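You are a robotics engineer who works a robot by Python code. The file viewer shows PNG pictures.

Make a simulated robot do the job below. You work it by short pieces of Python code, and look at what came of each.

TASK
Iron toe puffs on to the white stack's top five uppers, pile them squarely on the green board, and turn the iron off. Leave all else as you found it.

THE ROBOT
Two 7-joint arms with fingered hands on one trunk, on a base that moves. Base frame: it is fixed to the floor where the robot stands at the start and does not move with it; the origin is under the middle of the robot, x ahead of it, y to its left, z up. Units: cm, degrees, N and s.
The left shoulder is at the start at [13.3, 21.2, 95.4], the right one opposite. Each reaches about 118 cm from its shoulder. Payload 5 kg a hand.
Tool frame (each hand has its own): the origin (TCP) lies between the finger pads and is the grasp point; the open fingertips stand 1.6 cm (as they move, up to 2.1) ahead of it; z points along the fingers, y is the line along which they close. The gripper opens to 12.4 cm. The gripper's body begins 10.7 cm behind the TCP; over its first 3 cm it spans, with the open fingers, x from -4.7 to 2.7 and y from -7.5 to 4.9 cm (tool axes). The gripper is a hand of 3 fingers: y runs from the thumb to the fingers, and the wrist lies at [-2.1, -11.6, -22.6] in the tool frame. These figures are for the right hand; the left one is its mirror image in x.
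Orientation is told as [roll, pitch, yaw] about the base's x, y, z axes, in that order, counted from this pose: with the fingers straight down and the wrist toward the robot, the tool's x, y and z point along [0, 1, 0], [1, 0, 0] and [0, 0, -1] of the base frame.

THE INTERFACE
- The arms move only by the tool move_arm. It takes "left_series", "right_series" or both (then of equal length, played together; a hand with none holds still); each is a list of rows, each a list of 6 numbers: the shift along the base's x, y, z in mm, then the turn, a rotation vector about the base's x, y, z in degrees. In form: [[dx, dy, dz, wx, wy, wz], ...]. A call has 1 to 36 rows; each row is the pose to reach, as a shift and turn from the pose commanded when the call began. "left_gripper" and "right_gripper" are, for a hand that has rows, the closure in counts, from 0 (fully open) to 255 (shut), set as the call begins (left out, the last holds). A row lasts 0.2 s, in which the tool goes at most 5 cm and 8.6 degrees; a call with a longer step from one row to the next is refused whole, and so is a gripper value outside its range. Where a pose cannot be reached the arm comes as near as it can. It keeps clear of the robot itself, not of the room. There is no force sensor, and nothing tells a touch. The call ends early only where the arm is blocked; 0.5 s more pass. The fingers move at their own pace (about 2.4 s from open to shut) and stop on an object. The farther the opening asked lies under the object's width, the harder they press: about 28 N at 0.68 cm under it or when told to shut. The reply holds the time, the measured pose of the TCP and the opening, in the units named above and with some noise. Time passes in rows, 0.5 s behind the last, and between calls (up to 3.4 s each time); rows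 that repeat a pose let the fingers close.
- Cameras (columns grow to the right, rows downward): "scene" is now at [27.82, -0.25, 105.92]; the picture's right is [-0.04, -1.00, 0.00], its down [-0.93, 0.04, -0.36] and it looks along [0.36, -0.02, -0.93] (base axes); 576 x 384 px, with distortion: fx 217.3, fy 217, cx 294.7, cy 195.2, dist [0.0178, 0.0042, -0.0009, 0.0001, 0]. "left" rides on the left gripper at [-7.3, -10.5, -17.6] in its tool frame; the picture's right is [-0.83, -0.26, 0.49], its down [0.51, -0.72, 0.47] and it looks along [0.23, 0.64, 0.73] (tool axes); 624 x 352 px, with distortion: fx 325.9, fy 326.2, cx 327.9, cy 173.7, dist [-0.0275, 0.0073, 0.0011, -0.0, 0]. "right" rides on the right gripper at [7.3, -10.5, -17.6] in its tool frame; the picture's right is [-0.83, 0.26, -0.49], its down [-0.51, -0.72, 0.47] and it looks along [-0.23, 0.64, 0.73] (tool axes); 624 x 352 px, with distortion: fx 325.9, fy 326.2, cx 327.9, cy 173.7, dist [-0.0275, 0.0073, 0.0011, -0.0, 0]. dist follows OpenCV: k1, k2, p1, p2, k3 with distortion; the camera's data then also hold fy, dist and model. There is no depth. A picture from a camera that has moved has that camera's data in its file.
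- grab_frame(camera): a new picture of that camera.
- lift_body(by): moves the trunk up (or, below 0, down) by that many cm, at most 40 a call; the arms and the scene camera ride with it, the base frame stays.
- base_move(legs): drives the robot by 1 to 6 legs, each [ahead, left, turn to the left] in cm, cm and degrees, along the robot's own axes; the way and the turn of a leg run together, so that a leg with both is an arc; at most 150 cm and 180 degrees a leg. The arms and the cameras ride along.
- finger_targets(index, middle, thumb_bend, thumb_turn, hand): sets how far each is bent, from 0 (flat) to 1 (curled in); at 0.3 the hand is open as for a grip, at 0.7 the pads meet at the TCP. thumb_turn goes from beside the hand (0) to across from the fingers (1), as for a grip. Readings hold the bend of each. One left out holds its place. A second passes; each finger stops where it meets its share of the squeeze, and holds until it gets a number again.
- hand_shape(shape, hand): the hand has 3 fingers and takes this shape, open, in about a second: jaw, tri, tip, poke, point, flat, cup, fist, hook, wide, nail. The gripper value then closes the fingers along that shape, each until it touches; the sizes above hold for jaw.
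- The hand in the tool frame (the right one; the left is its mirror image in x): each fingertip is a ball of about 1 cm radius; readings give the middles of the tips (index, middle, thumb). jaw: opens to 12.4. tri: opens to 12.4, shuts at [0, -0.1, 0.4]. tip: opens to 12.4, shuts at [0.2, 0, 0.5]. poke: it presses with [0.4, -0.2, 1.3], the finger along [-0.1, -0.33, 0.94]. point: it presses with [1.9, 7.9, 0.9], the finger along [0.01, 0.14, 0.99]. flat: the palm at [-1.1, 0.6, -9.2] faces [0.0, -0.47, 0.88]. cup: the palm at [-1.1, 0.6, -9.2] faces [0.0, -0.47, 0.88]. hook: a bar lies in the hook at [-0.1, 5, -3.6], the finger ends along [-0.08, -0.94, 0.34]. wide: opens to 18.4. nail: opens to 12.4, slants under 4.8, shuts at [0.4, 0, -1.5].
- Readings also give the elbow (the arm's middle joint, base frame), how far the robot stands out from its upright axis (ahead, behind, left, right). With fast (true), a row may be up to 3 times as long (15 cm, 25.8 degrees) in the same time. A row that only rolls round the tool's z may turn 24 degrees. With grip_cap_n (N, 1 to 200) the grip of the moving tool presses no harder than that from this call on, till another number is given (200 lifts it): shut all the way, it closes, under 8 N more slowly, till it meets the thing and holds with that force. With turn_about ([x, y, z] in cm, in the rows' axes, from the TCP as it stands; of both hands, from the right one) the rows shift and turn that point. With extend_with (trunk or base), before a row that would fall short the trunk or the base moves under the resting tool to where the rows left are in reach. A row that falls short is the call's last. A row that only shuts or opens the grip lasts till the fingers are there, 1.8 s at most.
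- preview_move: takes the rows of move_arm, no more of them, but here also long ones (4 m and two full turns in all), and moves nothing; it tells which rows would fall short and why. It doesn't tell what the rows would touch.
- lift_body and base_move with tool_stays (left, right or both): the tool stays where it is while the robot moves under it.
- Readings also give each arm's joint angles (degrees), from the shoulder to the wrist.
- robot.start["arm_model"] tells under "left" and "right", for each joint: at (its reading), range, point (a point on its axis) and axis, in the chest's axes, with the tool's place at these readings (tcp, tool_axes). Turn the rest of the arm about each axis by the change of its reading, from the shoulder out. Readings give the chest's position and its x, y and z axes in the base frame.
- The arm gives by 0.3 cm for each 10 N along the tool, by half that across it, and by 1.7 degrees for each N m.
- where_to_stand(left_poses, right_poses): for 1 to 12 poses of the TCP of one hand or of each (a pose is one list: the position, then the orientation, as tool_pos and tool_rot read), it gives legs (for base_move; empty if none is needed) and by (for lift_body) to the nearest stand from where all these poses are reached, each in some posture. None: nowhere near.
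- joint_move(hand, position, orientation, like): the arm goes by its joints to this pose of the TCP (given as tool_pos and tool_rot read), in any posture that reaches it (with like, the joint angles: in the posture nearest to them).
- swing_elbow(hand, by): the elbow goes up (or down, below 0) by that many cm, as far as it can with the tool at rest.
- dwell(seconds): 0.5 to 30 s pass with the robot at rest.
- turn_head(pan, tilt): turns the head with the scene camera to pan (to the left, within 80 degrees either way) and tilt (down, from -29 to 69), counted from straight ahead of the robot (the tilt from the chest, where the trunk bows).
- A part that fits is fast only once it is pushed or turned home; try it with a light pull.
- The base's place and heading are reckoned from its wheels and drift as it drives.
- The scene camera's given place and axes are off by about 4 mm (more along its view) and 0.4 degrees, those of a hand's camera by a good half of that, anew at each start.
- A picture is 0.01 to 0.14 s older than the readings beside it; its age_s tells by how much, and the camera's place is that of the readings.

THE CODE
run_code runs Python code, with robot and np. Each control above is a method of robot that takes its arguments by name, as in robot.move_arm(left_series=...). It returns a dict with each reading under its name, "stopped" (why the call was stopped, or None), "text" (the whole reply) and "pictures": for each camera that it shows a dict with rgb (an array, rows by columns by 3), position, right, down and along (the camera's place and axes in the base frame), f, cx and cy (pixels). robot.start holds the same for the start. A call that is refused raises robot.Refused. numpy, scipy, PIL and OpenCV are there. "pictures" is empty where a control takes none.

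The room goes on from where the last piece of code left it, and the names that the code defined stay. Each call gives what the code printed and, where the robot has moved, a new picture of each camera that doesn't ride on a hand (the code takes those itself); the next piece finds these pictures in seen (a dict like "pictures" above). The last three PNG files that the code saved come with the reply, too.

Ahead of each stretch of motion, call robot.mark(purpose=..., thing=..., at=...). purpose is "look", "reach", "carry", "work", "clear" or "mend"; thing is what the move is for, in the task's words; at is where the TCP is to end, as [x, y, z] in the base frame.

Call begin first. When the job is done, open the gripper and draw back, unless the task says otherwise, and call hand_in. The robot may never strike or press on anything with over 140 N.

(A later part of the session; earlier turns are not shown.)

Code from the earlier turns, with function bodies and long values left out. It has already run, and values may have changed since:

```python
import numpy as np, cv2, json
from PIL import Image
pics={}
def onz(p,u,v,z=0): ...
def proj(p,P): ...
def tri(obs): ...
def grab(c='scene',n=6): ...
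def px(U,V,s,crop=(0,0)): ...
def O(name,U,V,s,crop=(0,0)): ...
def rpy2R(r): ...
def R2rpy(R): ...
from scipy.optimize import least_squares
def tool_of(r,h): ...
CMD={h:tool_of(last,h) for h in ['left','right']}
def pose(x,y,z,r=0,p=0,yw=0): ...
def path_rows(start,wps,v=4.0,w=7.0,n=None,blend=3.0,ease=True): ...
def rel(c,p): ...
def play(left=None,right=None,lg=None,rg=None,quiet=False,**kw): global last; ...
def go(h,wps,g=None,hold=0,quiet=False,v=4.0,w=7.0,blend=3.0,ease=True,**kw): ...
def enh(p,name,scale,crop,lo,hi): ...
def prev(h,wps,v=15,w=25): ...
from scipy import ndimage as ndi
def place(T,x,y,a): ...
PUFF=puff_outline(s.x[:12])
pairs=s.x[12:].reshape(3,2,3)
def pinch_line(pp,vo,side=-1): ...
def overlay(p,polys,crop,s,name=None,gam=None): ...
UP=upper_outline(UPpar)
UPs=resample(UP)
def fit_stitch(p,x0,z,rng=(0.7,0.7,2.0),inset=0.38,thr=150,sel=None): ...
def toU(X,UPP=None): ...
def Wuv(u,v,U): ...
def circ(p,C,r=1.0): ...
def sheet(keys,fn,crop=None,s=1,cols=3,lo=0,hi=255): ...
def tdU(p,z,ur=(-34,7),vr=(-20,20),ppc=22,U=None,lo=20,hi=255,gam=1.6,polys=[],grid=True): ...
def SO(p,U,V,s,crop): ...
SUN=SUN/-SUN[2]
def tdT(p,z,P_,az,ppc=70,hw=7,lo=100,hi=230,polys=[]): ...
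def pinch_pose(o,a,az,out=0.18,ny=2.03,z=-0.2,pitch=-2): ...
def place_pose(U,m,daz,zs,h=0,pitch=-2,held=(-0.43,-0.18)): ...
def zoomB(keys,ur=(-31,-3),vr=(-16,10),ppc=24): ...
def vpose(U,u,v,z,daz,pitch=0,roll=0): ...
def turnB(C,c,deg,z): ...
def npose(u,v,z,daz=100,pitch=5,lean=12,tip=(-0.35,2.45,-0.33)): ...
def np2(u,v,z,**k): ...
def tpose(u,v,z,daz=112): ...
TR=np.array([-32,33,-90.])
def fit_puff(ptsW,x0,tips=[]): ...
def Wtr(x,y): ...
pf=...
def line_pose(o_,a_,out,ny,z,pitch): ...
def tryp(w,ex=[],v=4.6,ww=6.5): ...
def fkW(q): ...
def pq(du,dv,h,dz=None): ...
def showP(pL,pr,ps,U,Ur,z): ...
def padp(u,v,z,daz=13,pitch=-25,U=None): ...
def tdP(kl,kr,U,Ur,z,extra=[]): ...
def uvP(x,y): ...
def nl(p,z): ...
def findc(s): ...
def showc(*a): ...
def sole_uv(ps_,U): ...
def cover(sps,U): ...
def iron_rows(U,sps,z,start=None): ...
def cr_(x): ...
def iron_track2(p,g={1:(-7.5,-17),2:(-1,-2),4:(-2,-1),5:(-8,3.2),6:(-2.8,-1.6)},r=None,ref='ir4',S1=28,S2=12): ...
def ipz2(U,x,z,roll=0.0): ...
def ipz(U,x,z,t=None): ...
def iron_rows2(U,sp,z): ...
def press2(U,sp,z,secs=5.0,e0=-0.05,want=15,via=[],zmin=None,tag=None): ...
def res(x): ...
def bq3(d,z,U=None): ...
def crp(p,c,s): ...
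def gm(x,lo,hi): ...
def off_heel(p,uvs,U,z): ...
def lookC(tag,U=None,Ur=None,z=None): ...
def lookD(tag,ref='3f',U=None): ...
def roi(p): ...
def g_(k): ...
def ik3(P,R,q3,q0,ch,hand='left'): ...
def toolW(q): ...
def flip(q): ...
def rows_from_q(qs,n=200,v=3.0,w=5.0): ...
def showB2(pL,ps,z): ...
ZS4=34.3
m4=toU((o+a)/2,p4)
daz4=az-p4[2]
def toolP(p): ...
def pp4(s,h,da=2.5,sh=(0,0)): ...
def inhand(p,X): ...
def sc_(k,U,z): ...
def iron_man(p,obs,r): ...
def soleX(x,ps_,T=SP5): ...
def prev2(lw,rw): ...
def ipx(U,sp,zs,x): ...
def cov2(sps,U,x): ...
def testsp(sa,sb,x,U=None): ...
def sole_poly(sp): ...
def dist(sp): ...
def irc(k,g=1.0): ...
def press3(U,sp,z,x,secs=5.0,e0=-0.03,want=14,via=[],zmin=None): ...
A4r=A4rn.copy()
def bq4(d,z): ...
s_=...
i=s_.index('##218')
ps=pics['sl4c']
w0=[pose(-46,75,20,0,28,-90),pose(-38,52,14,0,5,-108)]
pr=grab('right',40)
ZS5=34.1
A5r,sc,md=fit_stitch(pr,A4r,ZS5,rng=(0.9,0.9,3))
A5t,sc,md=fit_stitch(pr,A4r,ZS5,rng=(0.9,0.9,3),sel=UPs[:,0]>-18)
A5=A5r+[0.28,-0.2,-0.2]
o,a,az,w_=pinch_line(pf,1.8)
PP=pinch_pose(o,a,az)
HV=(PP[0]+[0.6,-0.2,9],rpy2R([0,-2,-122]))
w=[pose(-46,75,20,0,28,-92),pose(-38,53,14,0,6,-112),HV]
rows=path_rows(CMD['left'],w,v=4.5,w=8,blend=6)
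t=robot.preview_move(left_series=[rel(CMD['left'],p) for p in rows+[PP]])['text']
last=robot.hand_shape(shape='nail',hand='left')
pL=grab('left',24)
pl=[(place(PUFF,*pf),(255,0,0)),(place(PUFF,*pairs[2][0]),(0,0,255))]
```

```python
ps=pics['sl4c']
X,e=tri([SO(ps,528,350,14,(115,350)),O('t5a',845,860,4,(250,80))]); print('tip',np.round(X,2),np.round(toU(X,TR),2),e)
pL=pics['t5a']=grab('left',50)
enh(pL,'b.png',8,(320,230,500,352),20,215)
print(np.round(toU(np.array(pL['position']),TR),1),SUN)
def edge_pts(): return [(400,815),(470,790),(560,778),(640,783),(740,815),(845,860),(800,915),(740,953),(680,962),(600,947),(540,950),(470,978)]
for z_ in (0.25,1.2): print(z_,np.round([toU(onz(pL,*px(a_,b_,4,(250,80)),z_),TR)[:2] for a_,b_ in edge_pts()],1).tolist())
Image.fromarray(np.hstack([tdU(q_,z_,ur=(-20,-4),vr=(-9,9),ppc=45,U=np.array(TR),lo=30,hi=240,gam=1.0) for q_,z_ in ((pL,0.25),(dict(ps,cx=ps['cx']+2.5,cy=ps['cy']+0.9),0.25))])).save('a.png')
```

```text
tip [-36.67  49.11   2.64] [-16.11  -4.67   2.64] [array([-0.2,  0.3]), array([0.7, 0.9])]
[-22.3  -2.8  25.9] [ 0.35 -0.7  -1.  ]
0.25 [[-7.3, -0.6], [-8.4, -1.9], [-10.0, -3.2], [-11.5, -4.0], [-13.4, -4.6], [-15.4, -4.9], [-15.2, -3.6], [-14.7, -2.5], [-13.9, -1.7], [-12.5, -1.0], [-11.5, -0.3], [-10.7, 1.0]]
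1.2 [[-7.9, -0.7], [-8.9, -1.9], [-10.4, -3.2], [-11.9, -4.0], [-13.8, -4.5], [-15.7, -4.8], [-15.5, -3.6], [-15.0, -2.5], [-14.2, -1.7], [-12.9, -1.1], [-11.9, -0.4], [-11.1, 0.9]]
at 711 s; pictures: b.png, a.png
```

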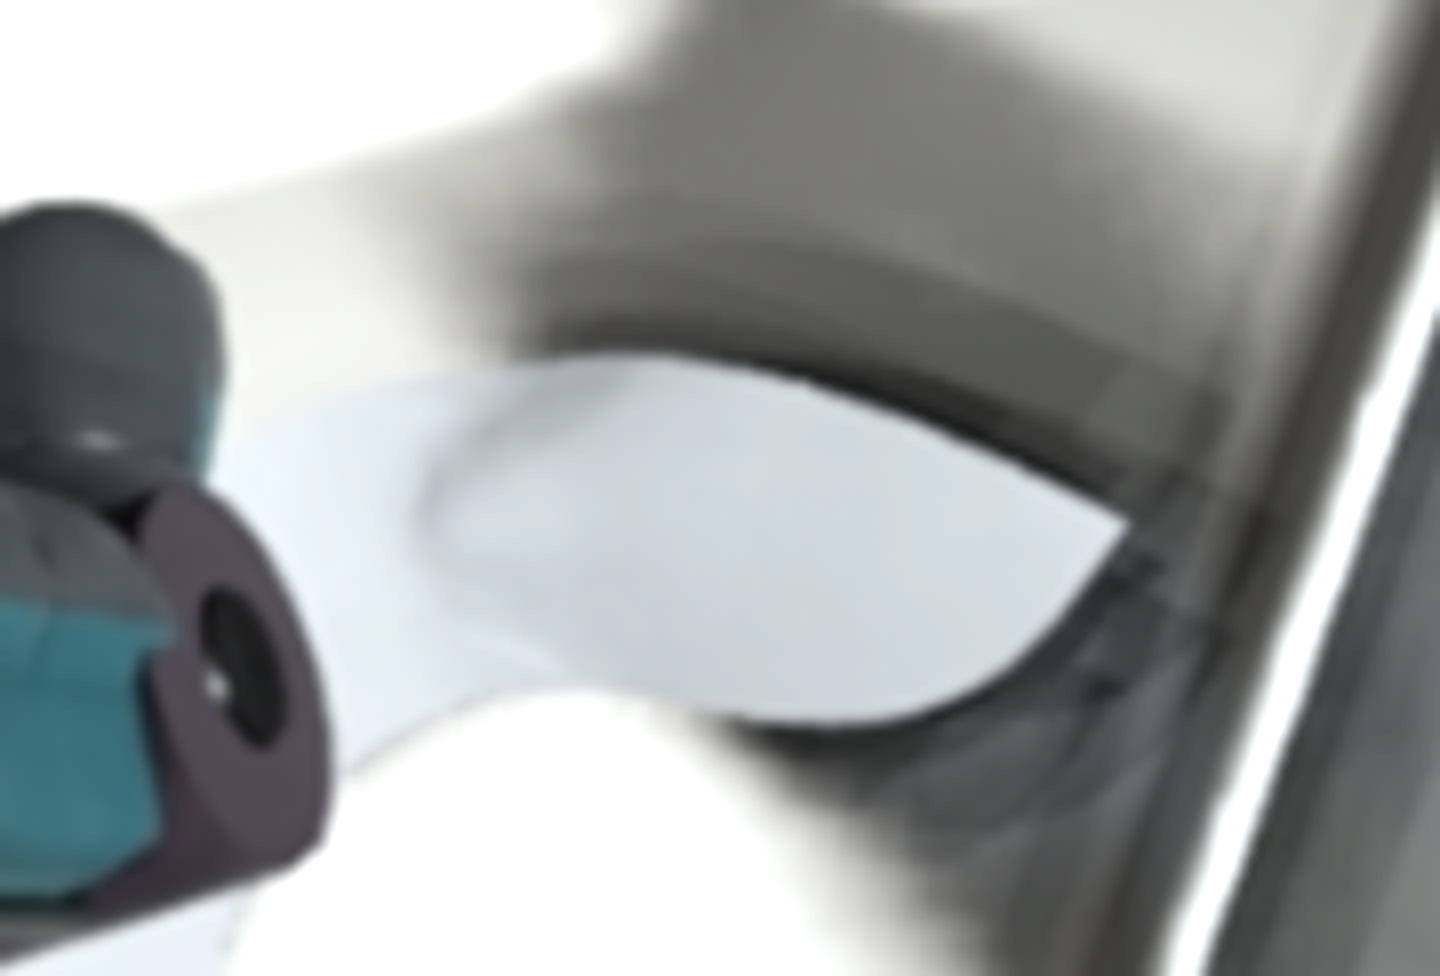

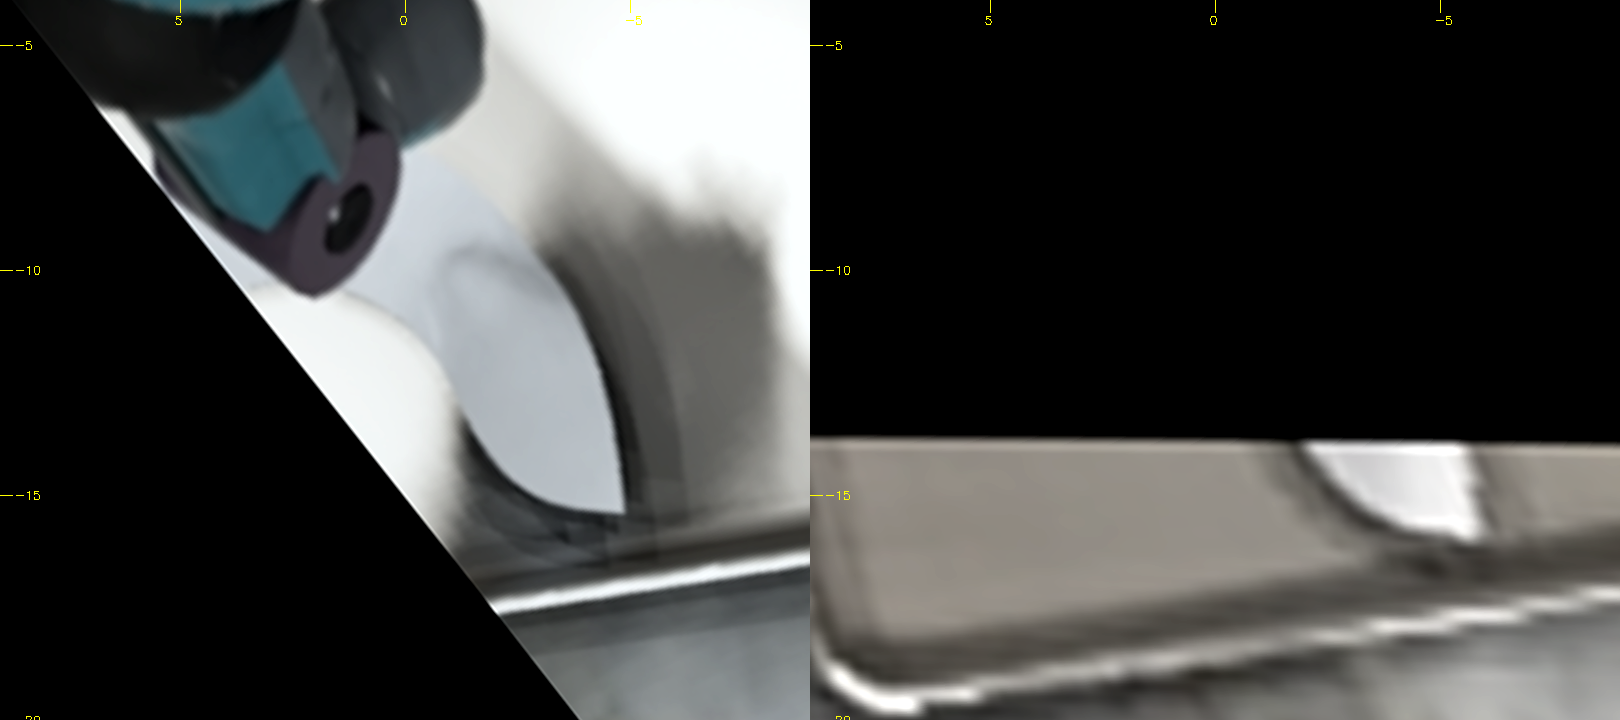

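```python
E8=[(235,440),(300,412),(380,386),(470,369),(560,357),(640,353),(740,367),(850,400),(960,443),(1050,485),(1085,585),(1030,655),(960,700),(860,724),(760,720),(680,700),(590,688),(500,697),(420,728),(350,770),(245,890),(225,960)]
uvE=np.array([px(a_,b_,8,(320,230)) for a_,b_ in E8]); tipL=np.array(px(1130,523,8,(320,230))); _,su,sv=SO(ps,528,350,14,(115,350))
PD=np.concatenate([np.linspace(PUFF[i],PUFF[(i+1)%len(PUFF)],4,endpoint=False) for i in range(len(PUFF))])
from scipy.spatial import cKDTree
def bent(T,x):
    c=np.array([-2.6,x[3]]); n=np.array([np.cos(np.radians(x[4])),np.sin(np.radians(x[4]))]); s=np.maximum((T-c)@n,0); th=np.radians(x[5])
    Q=T+(s*(np.cos(th)-1))[:,None]*n; return np.c_[place(Q,*x[:3]),0.25+s*np.sin(th)]
def f(x):
    uv=proj(pL,bent(PD,x)); d=cKDTree(uv).query(uvE)[0]; tp=bent(np.array([[-7.17,-7.77]]),x)
    return np.r_[d,proj(pL,tp)[0]-tipL,(proj(ps,tp)[0]-[su,sv])*1.0,(x[3]+2.5)/1.0,(x[4]+125)/15]
best=min([least_squares(f,[-31+dx,40+dy,a0,-2.5,-125,20],diff_step=1e-3) for dx in (-1,0.5) for dy in (0,1) for a0 in (-105,-115)],key=lambda s:s.cost); xb=best.x; print(np.round(xb,2),np.round(best.fun,1))
overlay(pL,[(bent(PUFF,xb),(255,0,0))],(300,215,500,352),7,'b.png',gam=1.2)
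for vo in (3.0,3.6,4.2,4.8,5.4):
    o_,a_,az_,w_=pinch_line(np.array([0,0,0.]),vo); B_=bent(np.array([o_,a_]),xb); print(vo,np.round(o_,1),np.round(a_,1),np.round([toU(q,TR) for q in B_],2).tolist(),round(az_+xb[2]),round(w_,2))
```

```text
[ -31.61   40.12 -107.72   -2.64 -131.19   18.37] [ 1.   0.2  0.6  0.7  0.5  0.3  0.5  1.   0.8  0.4  0.2  0.8  0.5  0.3  0.7  1.4  1.   0.3  0.4  0.   0.1  1.1 -0.1  0.8  0.1  0.6 -0.1 -0.4]
3.0 [-0.8 -3. ] [-3.7 -1.4] [[-8.78, -2.27, 0.25], [-11.07, 0.21, 0.25]] -137 3.37
3.6 [-1.1 -3.6] [-3.8 -1.7] [[-9.25, -2.67, 0.25], [-11.28, -0.04, 0.28]] -142 3.32
4.2 [-1.6 -4.2] [-4.1 -2.1] [[-9.91, -3.13, 0.42], [-11.64, -0.35, 0.43]] -148 3.27
4.8 [-2.1 -4.7] [-4.4 -2.5] [[-10.5, -3.46, 0.64], [-12.02, -0.6, 0.58]] -152 3.24
5.4 [-2.8 -5.4] [-4.9 -3. ] [[-11.33, -3.85, 0.94], [-12.59, -0.9, 0.8]] -157 3.22
at 711 s; pictures: b.png
```

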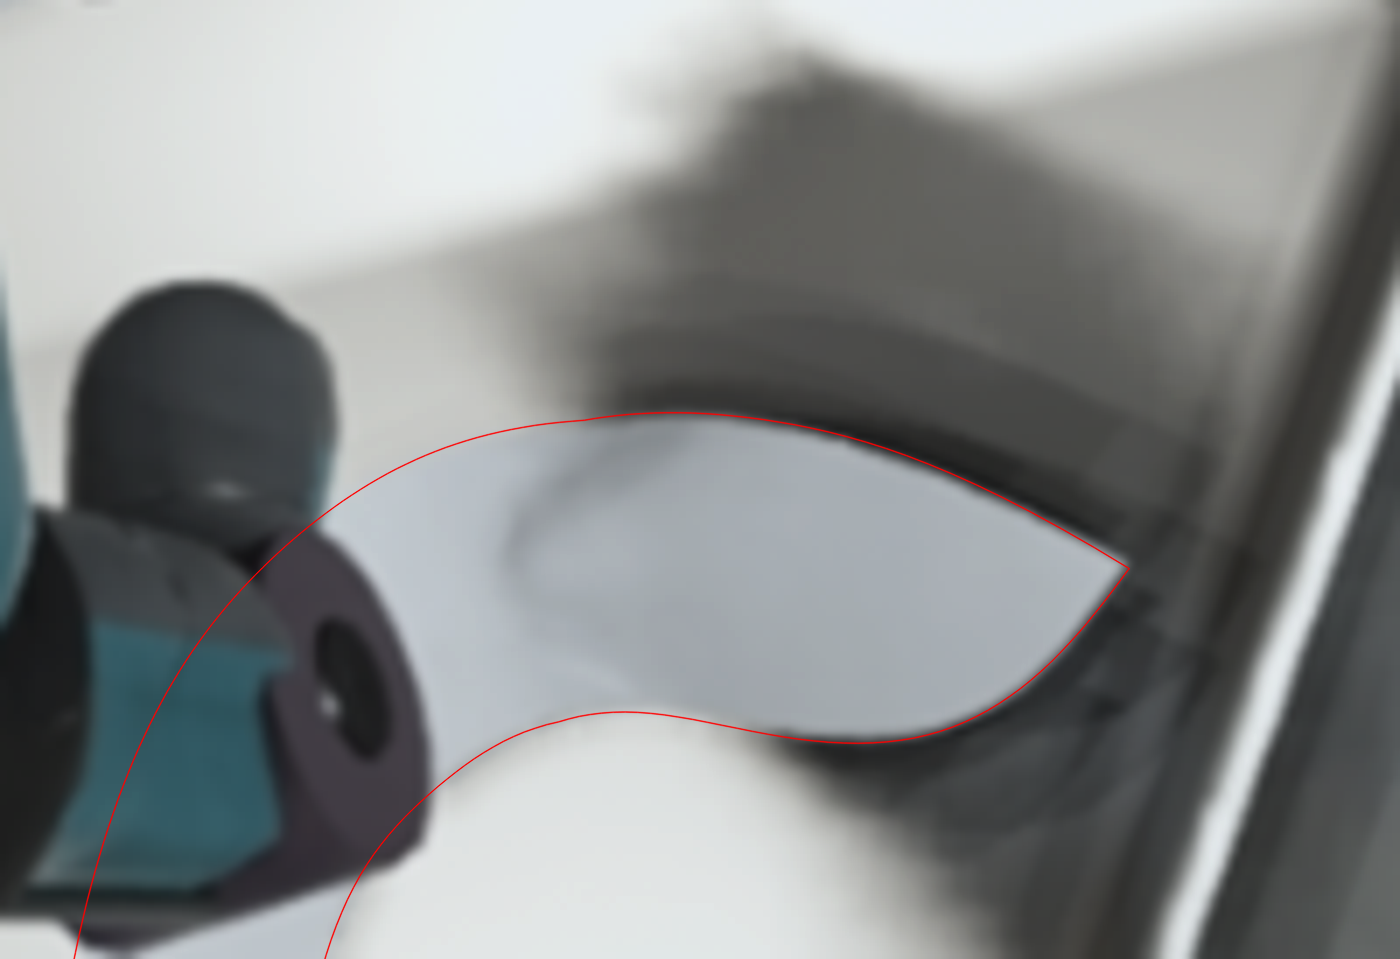

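```python
o_,a_,az_,w_=pinch_line(np.array([0,0,0.]),5.2); B_=bent(np.array([o_,a_]),xb); o,a=B_[0,:2],B_[1,:2]; az=np.degrees(np.arctan2(*(o-a)[::-1]))
m5=(o_+a_)/2; daz5=az_; print(np.round(B_,2),az,m5,daz5)
PP=pinch_pose(o,a,az,out=0.5,ny=2.15,z=-0.2); print(PP[0])
hov=place_pose(A5,m5,daz5,ZS5,4.0); print(hov[0],R2rpy(hov[1]))
w2=[pose(-35,46,11,0,-2,-145),pose(-38,56,20,0,-2,-115),pose(-38,72,31,0,-2,-80),pose(-22,92,46,0,-2,-45),pose(8,104,49,0,-2,-18),(hov[0]+[-5,-1,6],hov[1]),hov,place_pose(A5,m5,daz5,ZS5,0)]
print(prev('left',[(PP[0]+[0,0,2.6],PP[1]),PP]+w2,v=8,w=12))
robot.mark(purpose='reach',thing='toe puff 5',at=[float(v) for v in np.round(PP[0],1)])
go('left',[(PP[0]+[0,0,2.7],PP[1])],v=1.6,w=6,hold=1)
P_,R_=tool_of(last,'left'); HF=np.r_[P_[:2],az]; pL=pics['t5b']=grab('left',16); print(last['left_fingertips'],toU(o,HF),toU(a,HF))
nails=[P_+R_@[-0.43,s*2.15,-0.2]-[0,0,P_[2]-0.6] for s in (-1,1)]
overlay(pL,[(bent(PUFF,xb),(255,0,0)),(B_,(0,200,0))]+[(circ(pL,q,0.15) if False else np.array([q+[0.1,0,0],q+[0,0.1,0],q-[0.1,0,0],q-[0,0.1,0]]),(255,255,0)) for q in nails],(280,170,500,340),6,'b.png',gam=1.0)
Image.fromarray(tdT(pL,0.6,P_,az,lo=40,hi=240)).save('a.png')
```

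```text
[[-35.7   43.98   0.82]
 [-32.78  45.35   0.71]] -154.95962075409955 [-3.58 -3.95] -47.55924186259452
[-34.14  44.55  -0.2 ]
[ 39.76 114.26  37.78] [  0.    -2.   -13.16]
23 rows: every row is in reach
left [-34.06, 44.57, 2.55] [0.1, -1.9, -155.0] w 3.4 q [81.8, 56.9, -126.3, 107.7, -148.7, 75.6, 31.4] cmd-err [0.08 0.02 0.05]
right [65.89, 99.16, 50.97] [0.1, 0.1, 135.1] w 0.71 q [-48.7, 104.4, 86.0, 86.7, 116.8, -52.9, -49.9] cmd-err [-0.11  0.16 -0.03]
t 712.5 base [8.23, 22.49, 85.6] chest [9.42, 37.66, 84.89] stopped None
[[-0.39, 2.69, -1.37], [1.25, -0.47, -5.74], [-0.28, -2.85, -1.73]] [ 1.74 -0.16] [-1.49 -0.16]
at 712 s; pictures: scene, b.png, a.png
```

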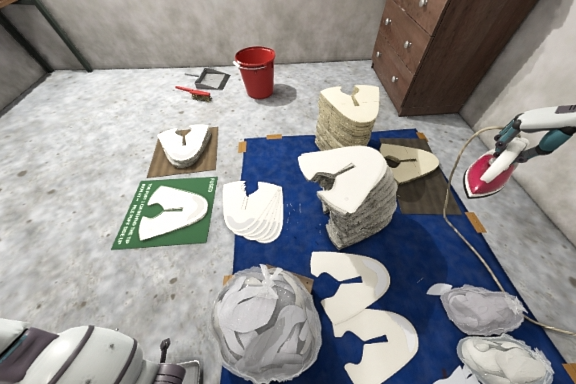

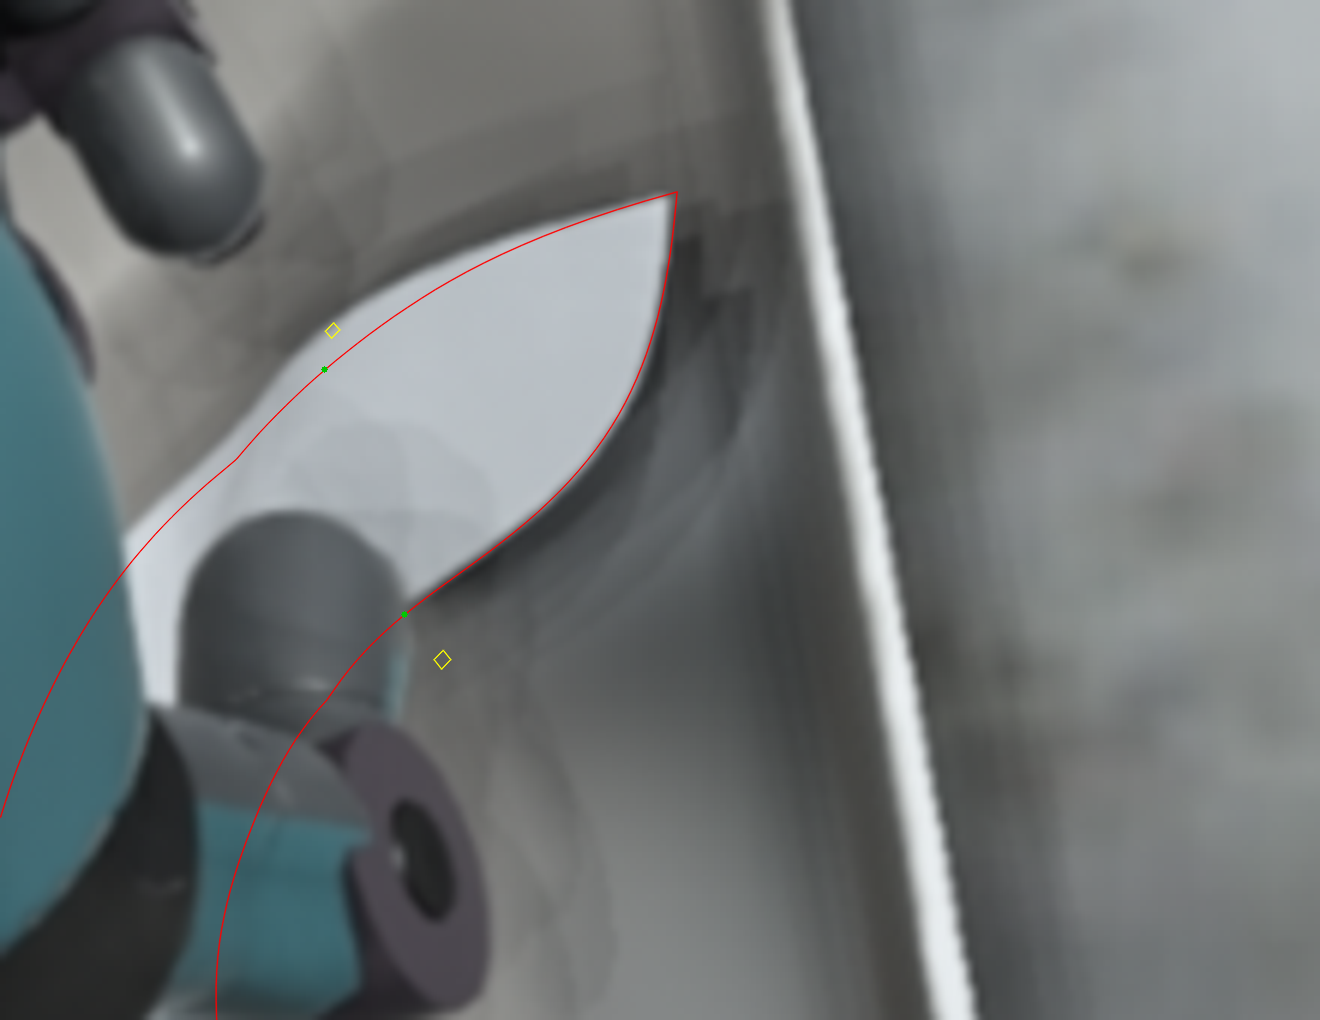

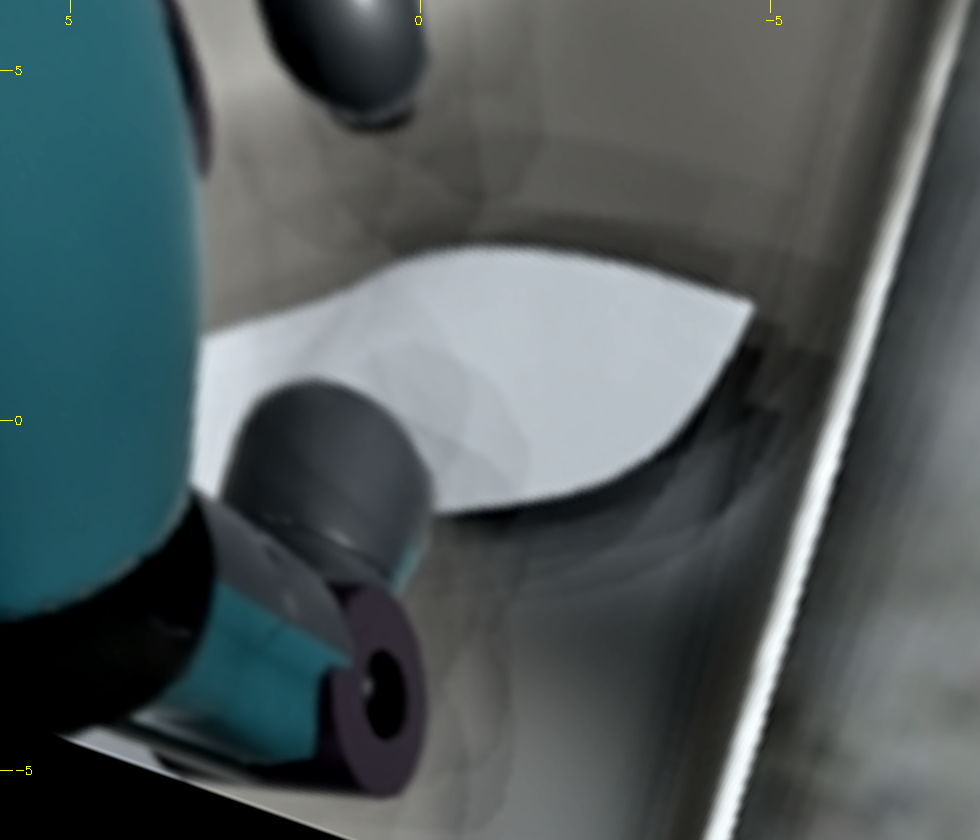

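```python
pa,pb=pics['t5a'],pics['t5b']
outA=np.array([px(a_,b_,8,(320,230)) for a_,b_ in E8[:10]+[(1130,523)]]); inA=np.array([px(a_,b_,8,(320,230)) for a_,b_ in [(1130,523)]+E8[10:20]])
outB=[(130,535),(180,492),(230,440),(265,392),(300,350),(340,314),(400,279),(480,243),(570,217),(660,197)]; inB=[(662,280),(640,370),(595,452),(540,510),(470,560),(410,598)]
def dense(Pn): return np.concatenate([np.linspace(Pn[i],Pn[i+1],30) for i in range(len(Pn)-1)])
def isect(uv,curve):
    zs_=np.arange(0,3,0.02); W=np.array([onz(pb,*uv,z_) for z_ in zs_]); d=cKDTree(dense(curve)).query(proj(pa,W))[0]; i=np.argmin(d); return W[i],d[i],(d<0.7).sum()*0.02
for nm,Bp,cv in (('outer',outB,outA),('inner',inB,inA)):
    for q in Bp:
        W,d,un=isect(px(*q,6,(280,170)),cv); print(nm,np.round(toU(W,HF),2),'d %.1f unc %.2f'%(d,un))
X,e=tri([O('t5a',1130,523,8,(320,230)),O('t5b',672,194,6,(280,170))]); print('tip',np.round(toU(X,HF),2),e)
print(np.round(toU(np.array(pa['position']),HF),1),np.round(toU(np.array(pb['position']),HF),1))
```

```text
outer [0.87 2.76 1.06] d 0.0 unc 0.30
outer [1.19 2.09 0.84] d 0.1 unc 0.28
outer [1.39 1.19 1.  ] d 0.1 unc 0.26
outer [1.45 0.4  1.44] d 0.0 unc 0.24
outer [ 1.48 -0.33  1.8 ] d 0.1 unc 0.24
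outer [ 1.43 -1.04  2.1 ] d 0.1 unc 0.22
outer [ 1.36 -1.89  2.22] d 0.2 unc 0.20
outer [ 1.16 -2.94  2.36] d 0.0 unc 0.20
outer [ 0.89 -3.97  2.34] d 0.1 unc 0.20
outer [ 0.59 -4.93  2.28] d 0.2 unc 0.20
inner [-0.37 -4.59  2.4 ] d 0.0 unc 0.46
inner [-0.93 -3.93  2.  ] d 0.1 unc 0.28
inner [-1.26 -3.05  1.52] d 0.1 unc 0.24
inner [-1.4  -2.18  1.22] d 0.2 unc 0.22
inner [-1.4  -1.17  0.94] d 0.0 unc 0.24
inner [-1.43 -0.34  0.86] d 0.1 unc 0.24
tip [ 0.54 -5.08  2.28] [array([-0.3, -0.1]), array([ 0.4, -0.1])]
[ -3.9 -10.   25.9] [-10.9  -7.4  19.8]
at 712 s; pictures: none, as the robot has not moved
```

```python
def hgt(uv0,h=10,zr=np.arange(-1.5,1.6,0.1)):
    W0=onz(pa,*uv0,0); g=np.stack(np.meshgrid(np.linspace(-2.5,2.5,31),np.linspace(-2.5,2.5,31)),-1).reshape(-1,2); out=[]
    ga=pa['rgb'].astype(np.float32).mean(2); gb=pb['rgb'].astype(np.float32).mean(2)
    for z_ in zr:
        c=onz(pa,*uv0,z_); W=np.c_[c[:2]+g,np.full(len(g),z_)]; A_=ndi.map_coordinates(ga,proj(pa,W).T[::-1],order=1); B2=ndi.map_coordinates(gb,proj(pb,W).T[::-1],order=1)
        out.append(np.corrcoef(A_,B2)[0,1])
    i=int(np.argmax(out)); return np.round(proj(pb,W0)[0]),round(zr[i],1),round(out[i],3)
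for uv0 in [(563.7,230),(512,139),(560,170),(590,280),(470,130),(378,123),(575,310)]: print(uv0,hgt(uv0))
Image.fromarray(np.hstack([tdU(q_,0.25,ur=(-19,-5),vr=(-8,7),ppc=55,U=np.array(TR),lo=60,hi=230,gam=1.0) for q_ in (pa,pb)])).save('a.png')
```

```text
(563.7, 230) (array([443., 118.]), np.float64(0.0), np.float64(0.933))
(512, 139) (array([372.,  86.]), np.float64(0.7), np.float64(0.919))
(560, 170) (array([416.,  85.]), np.float64(0.7), np.float64(0.806))
(590, 280) (array([482., 137.]), np.float64(-0.8), np.float64(0.276))
(470, 130) (array([337.,  98.]), np.float64(0.4), np.float64(0.985))
(378, 123) (array([259., 136.]), np.float64(-1.5), np.float64(0.05))
(575, 310) (array([486., 163.]), np.float64(-1.4), np.float64(0.109))
at 712 s; pictures: a.png
```

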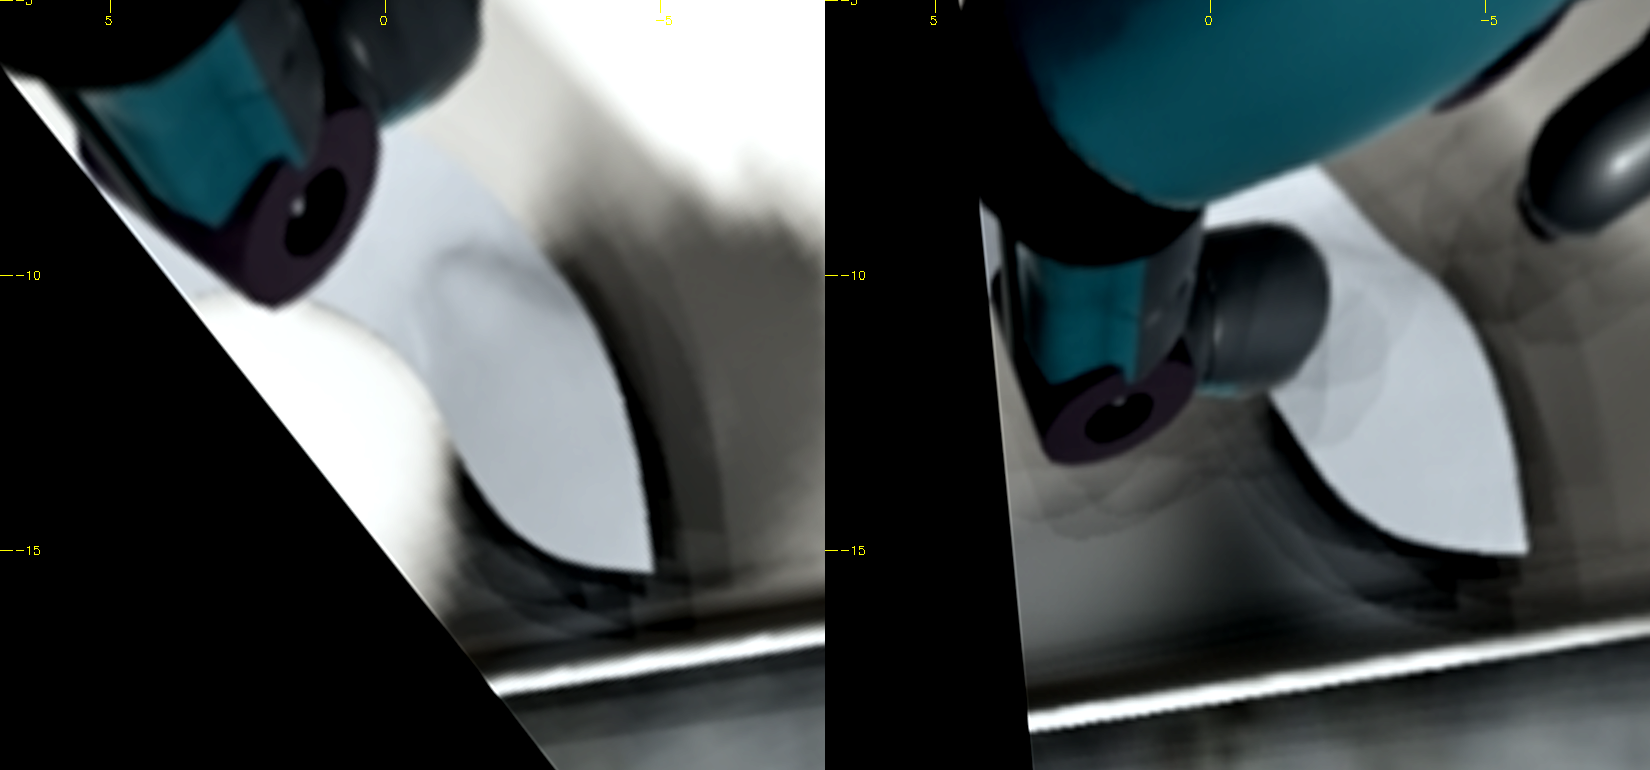

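```python
d2=np.array([np.cos(np.radians(az)),np.sin(np.radians(az)),0]); l2=np.array([-d2[1],d2[0],0])
c5=np.r_[Wuv(0.25,-0.25,HF),-0.2]-np.array([0.08,0.02,0]); az5=az+4
PP5=(c5,rpy2R([0,-3.5,az5]))
go('left',[(c5+[0,0,1.7],PP5[1]),PP5],v=0.7,w=3,blend=0.2,hold=2); print(last['left_fingertips'])
pics['t5c']=grab('left',6)
go('left',[PP5],g=214,hold=2,grip_cap_n=5); print(last['left_fingertips'])
pics['t5d']=grab('left',10)
sheet(['t5c','t5d'],'a.png',(280,150,460,300),5,2,40,230)
```

```text
left [-34.43, 44.76, -0.06] [-0.1, -3.0, -151.1] w 3.34 q [80.1, 54.7, -124.2, 102.7, -144.9, 73.5, 31.8] cmd-err [0.04 0.09 0.14]
right [65.91, 99.15, 50.97] [0.1, 0.1, 135.1] w 0.71 q [-48.7, 104.4, 86.0, 86.7, 116.8, -52.9, -49.9] cmd-err [-0.09  0.15 -0.03]
t 714.5 base [8.23, 22.49, 85.6] chest [9.44, 37.64, 84.89] stopped None
[[-0.34, 2.58, -1.45], [1.25, -0.47, -5.74], [-0.26, -2.69, -1.68]]
left [-34.45, 44.82, -0.17] [0.2, -3.6, -151.1] w 1.77 q [80.1, 54.4, -124.2, 102.3, -144.3, 73.8, 31.5] cmd-err [0.02 0.15 0.03]
right [65.89, 99.16, 50.98] [0.1, 0.1, 135.1] w 0.77 q [-48.7, 104.4, 86.0, 86.7, 116.8, -52.9, -49.9] cmd-err [-0.11  0.16 -0.02]
t 717.0 base [8.23, 22.49, 85.6] chest [9.42, 37.65, 84.89] stopped None
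[[-0.63, 1.49, -1.54], [1.15, -0.43, -6.32], [-0.3, -2.05, -1.82]]
at 717 s; pictures: scene, a.png
```

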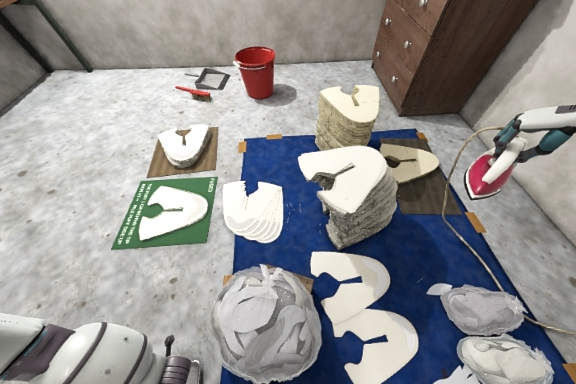

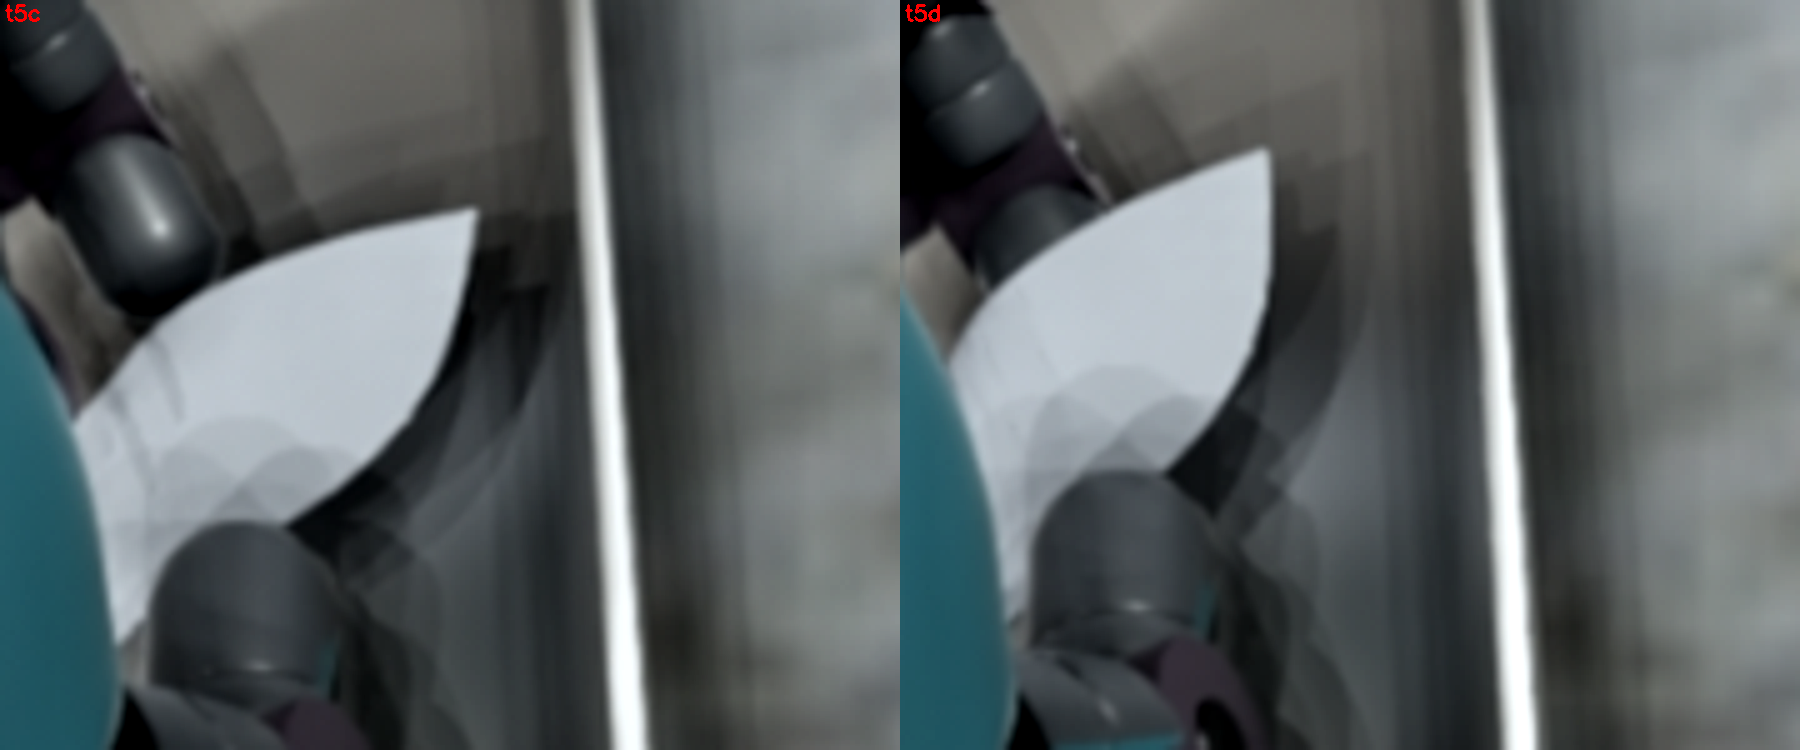

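```python
robot.mark(purpose='mend',thing='toe puff 5 (pinch it with the hand leaned to its slope)',at=[float(v) for v in np.round(c5+[0,0,0.4],1)])
R5=rpy2R([0,-15,az5])
up_=(c5+[0,0,0.25],PP5[1])
go('left',[up_],g=184,v=0.3,hold=2,quiet=True)
pics['t5e']=grab('left',16)
go('left',[(c5+d2*0.2+[0,0,2.6],R5)],v=0.9,w=4,hold=1); print(last['left_fingertips'])
pics['t5f']=grab('left',16)
sheet(['t5e','t5f'],'a.png',(280,150,460,300),5,2,40,230)
Image.fromarray(np.hstack([tdU(pics[k],1.2,ur=(-17,-6),vr=(-7,4),ppc=55,U=np.array(TR),lo=60,hi=230,gam=1.0) for k in ('t5b','t5e','t5f')])).save('b.png')
```

```text
left [-34.69, 44.6, 2.3] [-0.1, -15.0, -151.1] w 3.57 q [81.9, 50.7, -124.6, 101.9, -135.4, 85.3, 31.5] cmd-err [-0.04  0.01 -0.1 ]
right [65.89, 99.16, 50.98] [0.0, 0.1, 135.1] w 0.76 q [-48.6, 104.3, 86.0, 86.8, 116.7, -52.9, -49.9] cmd-err [-0.11  0.16 -0.02]
t 720.3 base [8.23, 22.49, 85.6] chest [9.45, 37.68, 84.88] stopped None
[[-0.38, 2.74, -1.46], [1.29, -0.5, -5.63], [-0.35, -2.92, -1.64]]
at 720 s; pictures: scene, a.png, b.png
```

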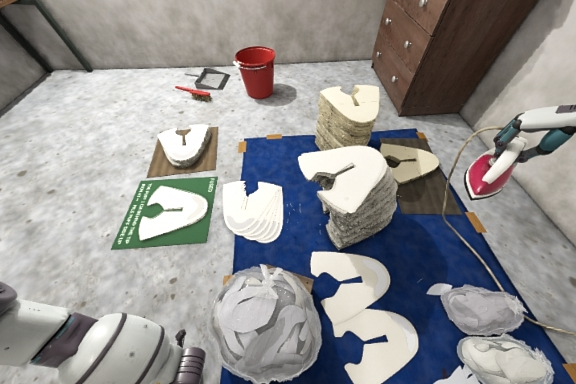

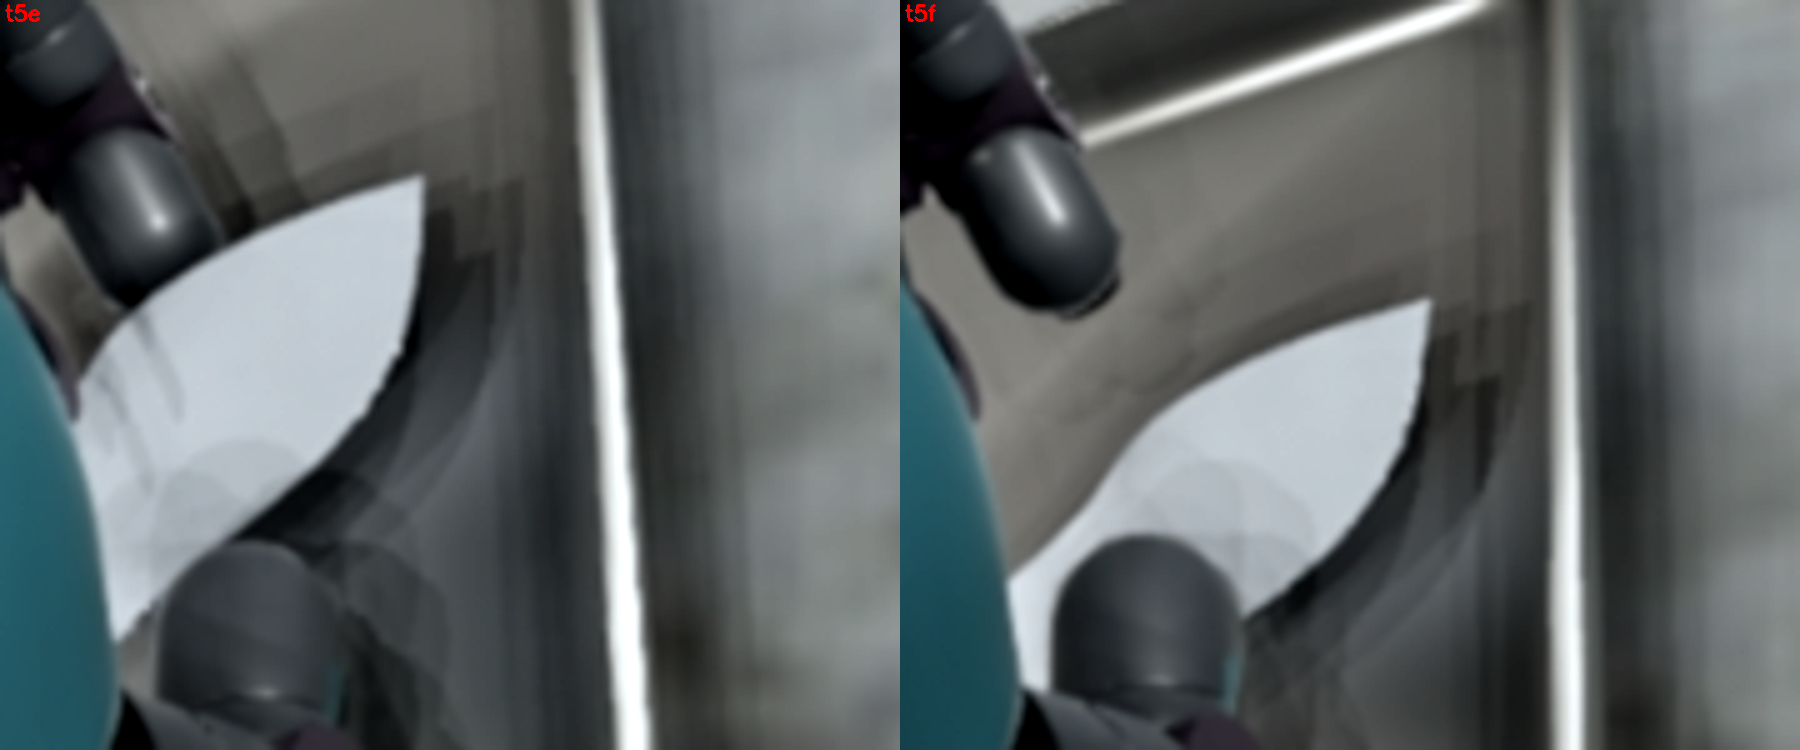

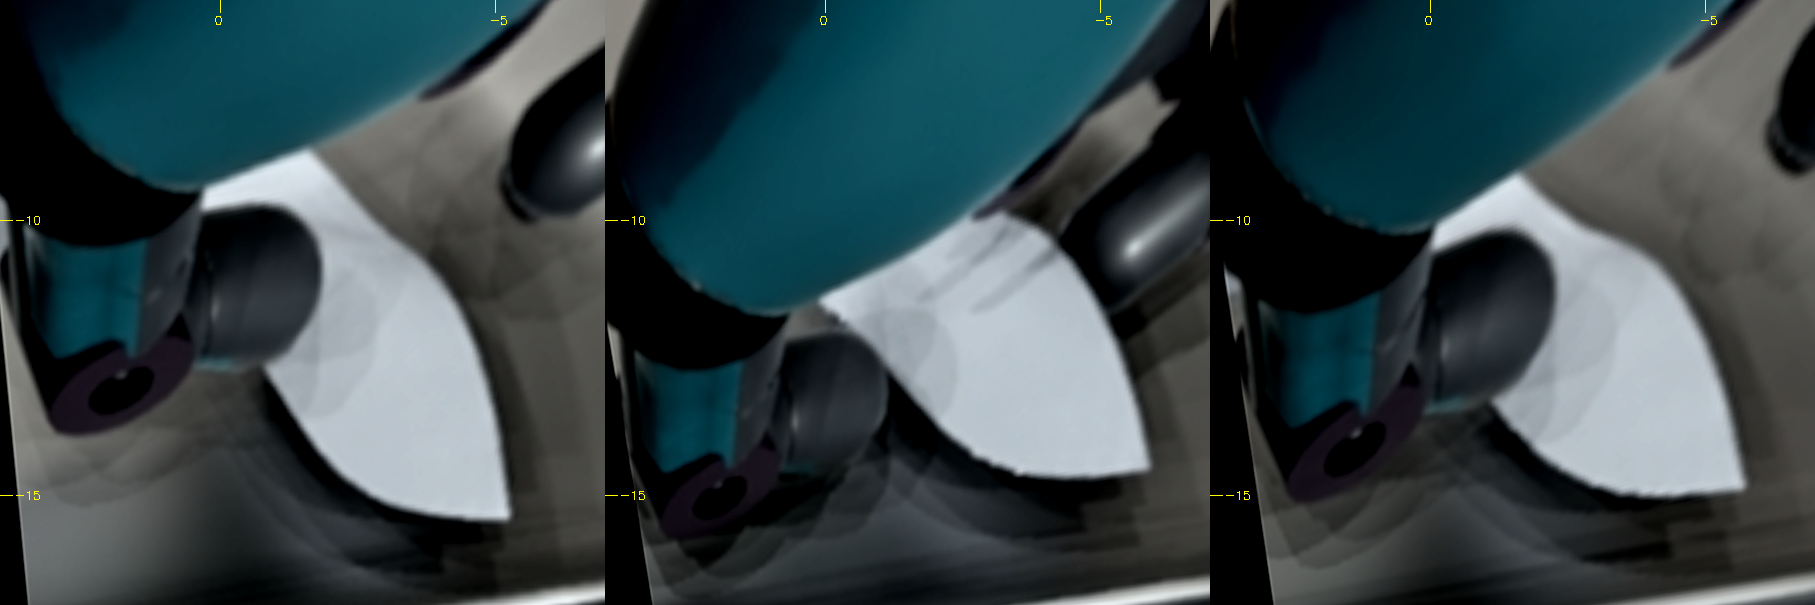

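```python
pa,pb=pics['t5e'],pics['t5f']
def edge_trace(p,pts,s,crop,off=0):
    g=cv2.GaussianBlur(p['rgb'].astype(np.float32).mean(2),(0,0),0.5); Pn=np.array([px(a_-off,b_,s,crop) for a_,b_ in pts]); out=[]
    for i,q in enumerate(Pn):
        t=Pn[min(i+1,len(Pn)-1)]-Pn[max(i-1,0)]; t/=np.linalg.norm(t); n=np.array([t[1],-t[0]]); ss=np.linspace(-2.5,2.5,51)
        v=ndi.map_coordinates(g,(q+ss[:,None]*n).T[::-1],order=3); out.append(q+n*ss[np.argmax(np.abs(np.gradient(v)))])
    return np.array(out)
cr=(280,150)
oA=edge_trace(pa,[(85,375),(105,340),(140,305),(190,268),(250,234),(320,205),(380,187),(410,178)],5,cr); iA=edge_trace(pa,[(424,220),(416,300),(398,360),(365,420),(310,474),(250,524),(200,562),(140,618)],5,cr)
oB=edge_trace(pb,[(1020,570),(1060,535),(1090,495),(1120,455),(1160,412),(1220,373),(1290,340),(1370,313)],5,cr,900); iB=edge_trace(pb,[(1422,370),(1402,450),(1375,500),(1335,550),(1295,586),(1255,616)],5,cr,900)
for nm,Bp,cv in (('outer',oB,oA),('inner',iB,iA)):
    for q in Bp:
        W,d,un=isect(q,cv); print(nm,np.round(toU(W,HF),2),'d %.1f unc %.2f'%(d,un))
X,e=tri([O('t5e',423,175,5,cr),O('t5f',1431-900,298,5,cr)]); print('tip',np.round(toU(X,HF),2),e)
for k in ('t5e','t5f'): print(np.round(toU(np.array(pics[k]['position']),HF),1))
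for z_ in (0.4,0.8): print(z_,'outer f',np.round([toU(onz(pb,*q,z_),HF)[:2] for q in oB[:4]],2).tolist(),'inner e',np.round([toU(onz(pa,*q,z_),HF)[:2] for q in iA[4:]],2).tolist())
Image.fromarray(np.hstack([tdT(pics[k],1.0,np.r_[HF[:2],0],HF[2],lo=40,hi=240,ppc=60) for k in ('t5e','t5f')])).save('a.png')
```

```text
outer [1.8  3.03 0.  ] d 24.1 unc 0.00
outer [2.12 2.31 0.  ] d 13.2 unc 0.00
outer [2.5  1.67 0.  ] d 3.6 unc 0.00
outer [3.02 1.12 0.  ] d 2.1 unc 0.00
outer [3.46 0.35 0.  ] d 0.8 unc 0.00
outer [ 3.63 -0.76  0.  ] d 0.5 unc 0.14
outer [ 3.58 -1.99  0.  ] d 0.3 unc 0.24
outer [ 3.36 -3.31  0.  ] d 0.3 unc 0.22
inner [ 1.95 -3.82  0.  ] d 3.4 unc 0.00
inner [ 0.81 -3.25  0.  ] d 3.5 unc 0.00
inner [ 0.27 -2.69  0.  ] d 3.0 unc 0.00
inner [-0.21 -2.    0.  ] d 3.3 unc 0.00
inner [-0.45 -1.34  0.  ] d 2.9 unc 0.00
inner [-0.63 -0.7   0.  ] d 2.6 unc 0.00
tip [ 3.37 -4.07 -0.22] [array([ 1.7, -0.6]), array([-1.6,  0.5])]
[-10.6  -8.4  16.9]
[-13.6  -8.6  16.6]
0.4 outer f [[1.43, 2.75], [1.74, 2.04], [2.11, 1.42], [2.62, 0.88]] inner e [[-0.47, -1.54], [-0.75, -0.61], [-0.91, 0.18], [-1.3, 1.13]]
0.8 outer f [[1.06, 2.47], [1.36, 1.78], [1.72, 1.17], [2.22, 0.65]] inner e [[-0.71, -1.71], [-0.99, -0.8], [-1.15, -0.02], [-1.53, 0.9]]
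at 720 s; pictures: a.png
```

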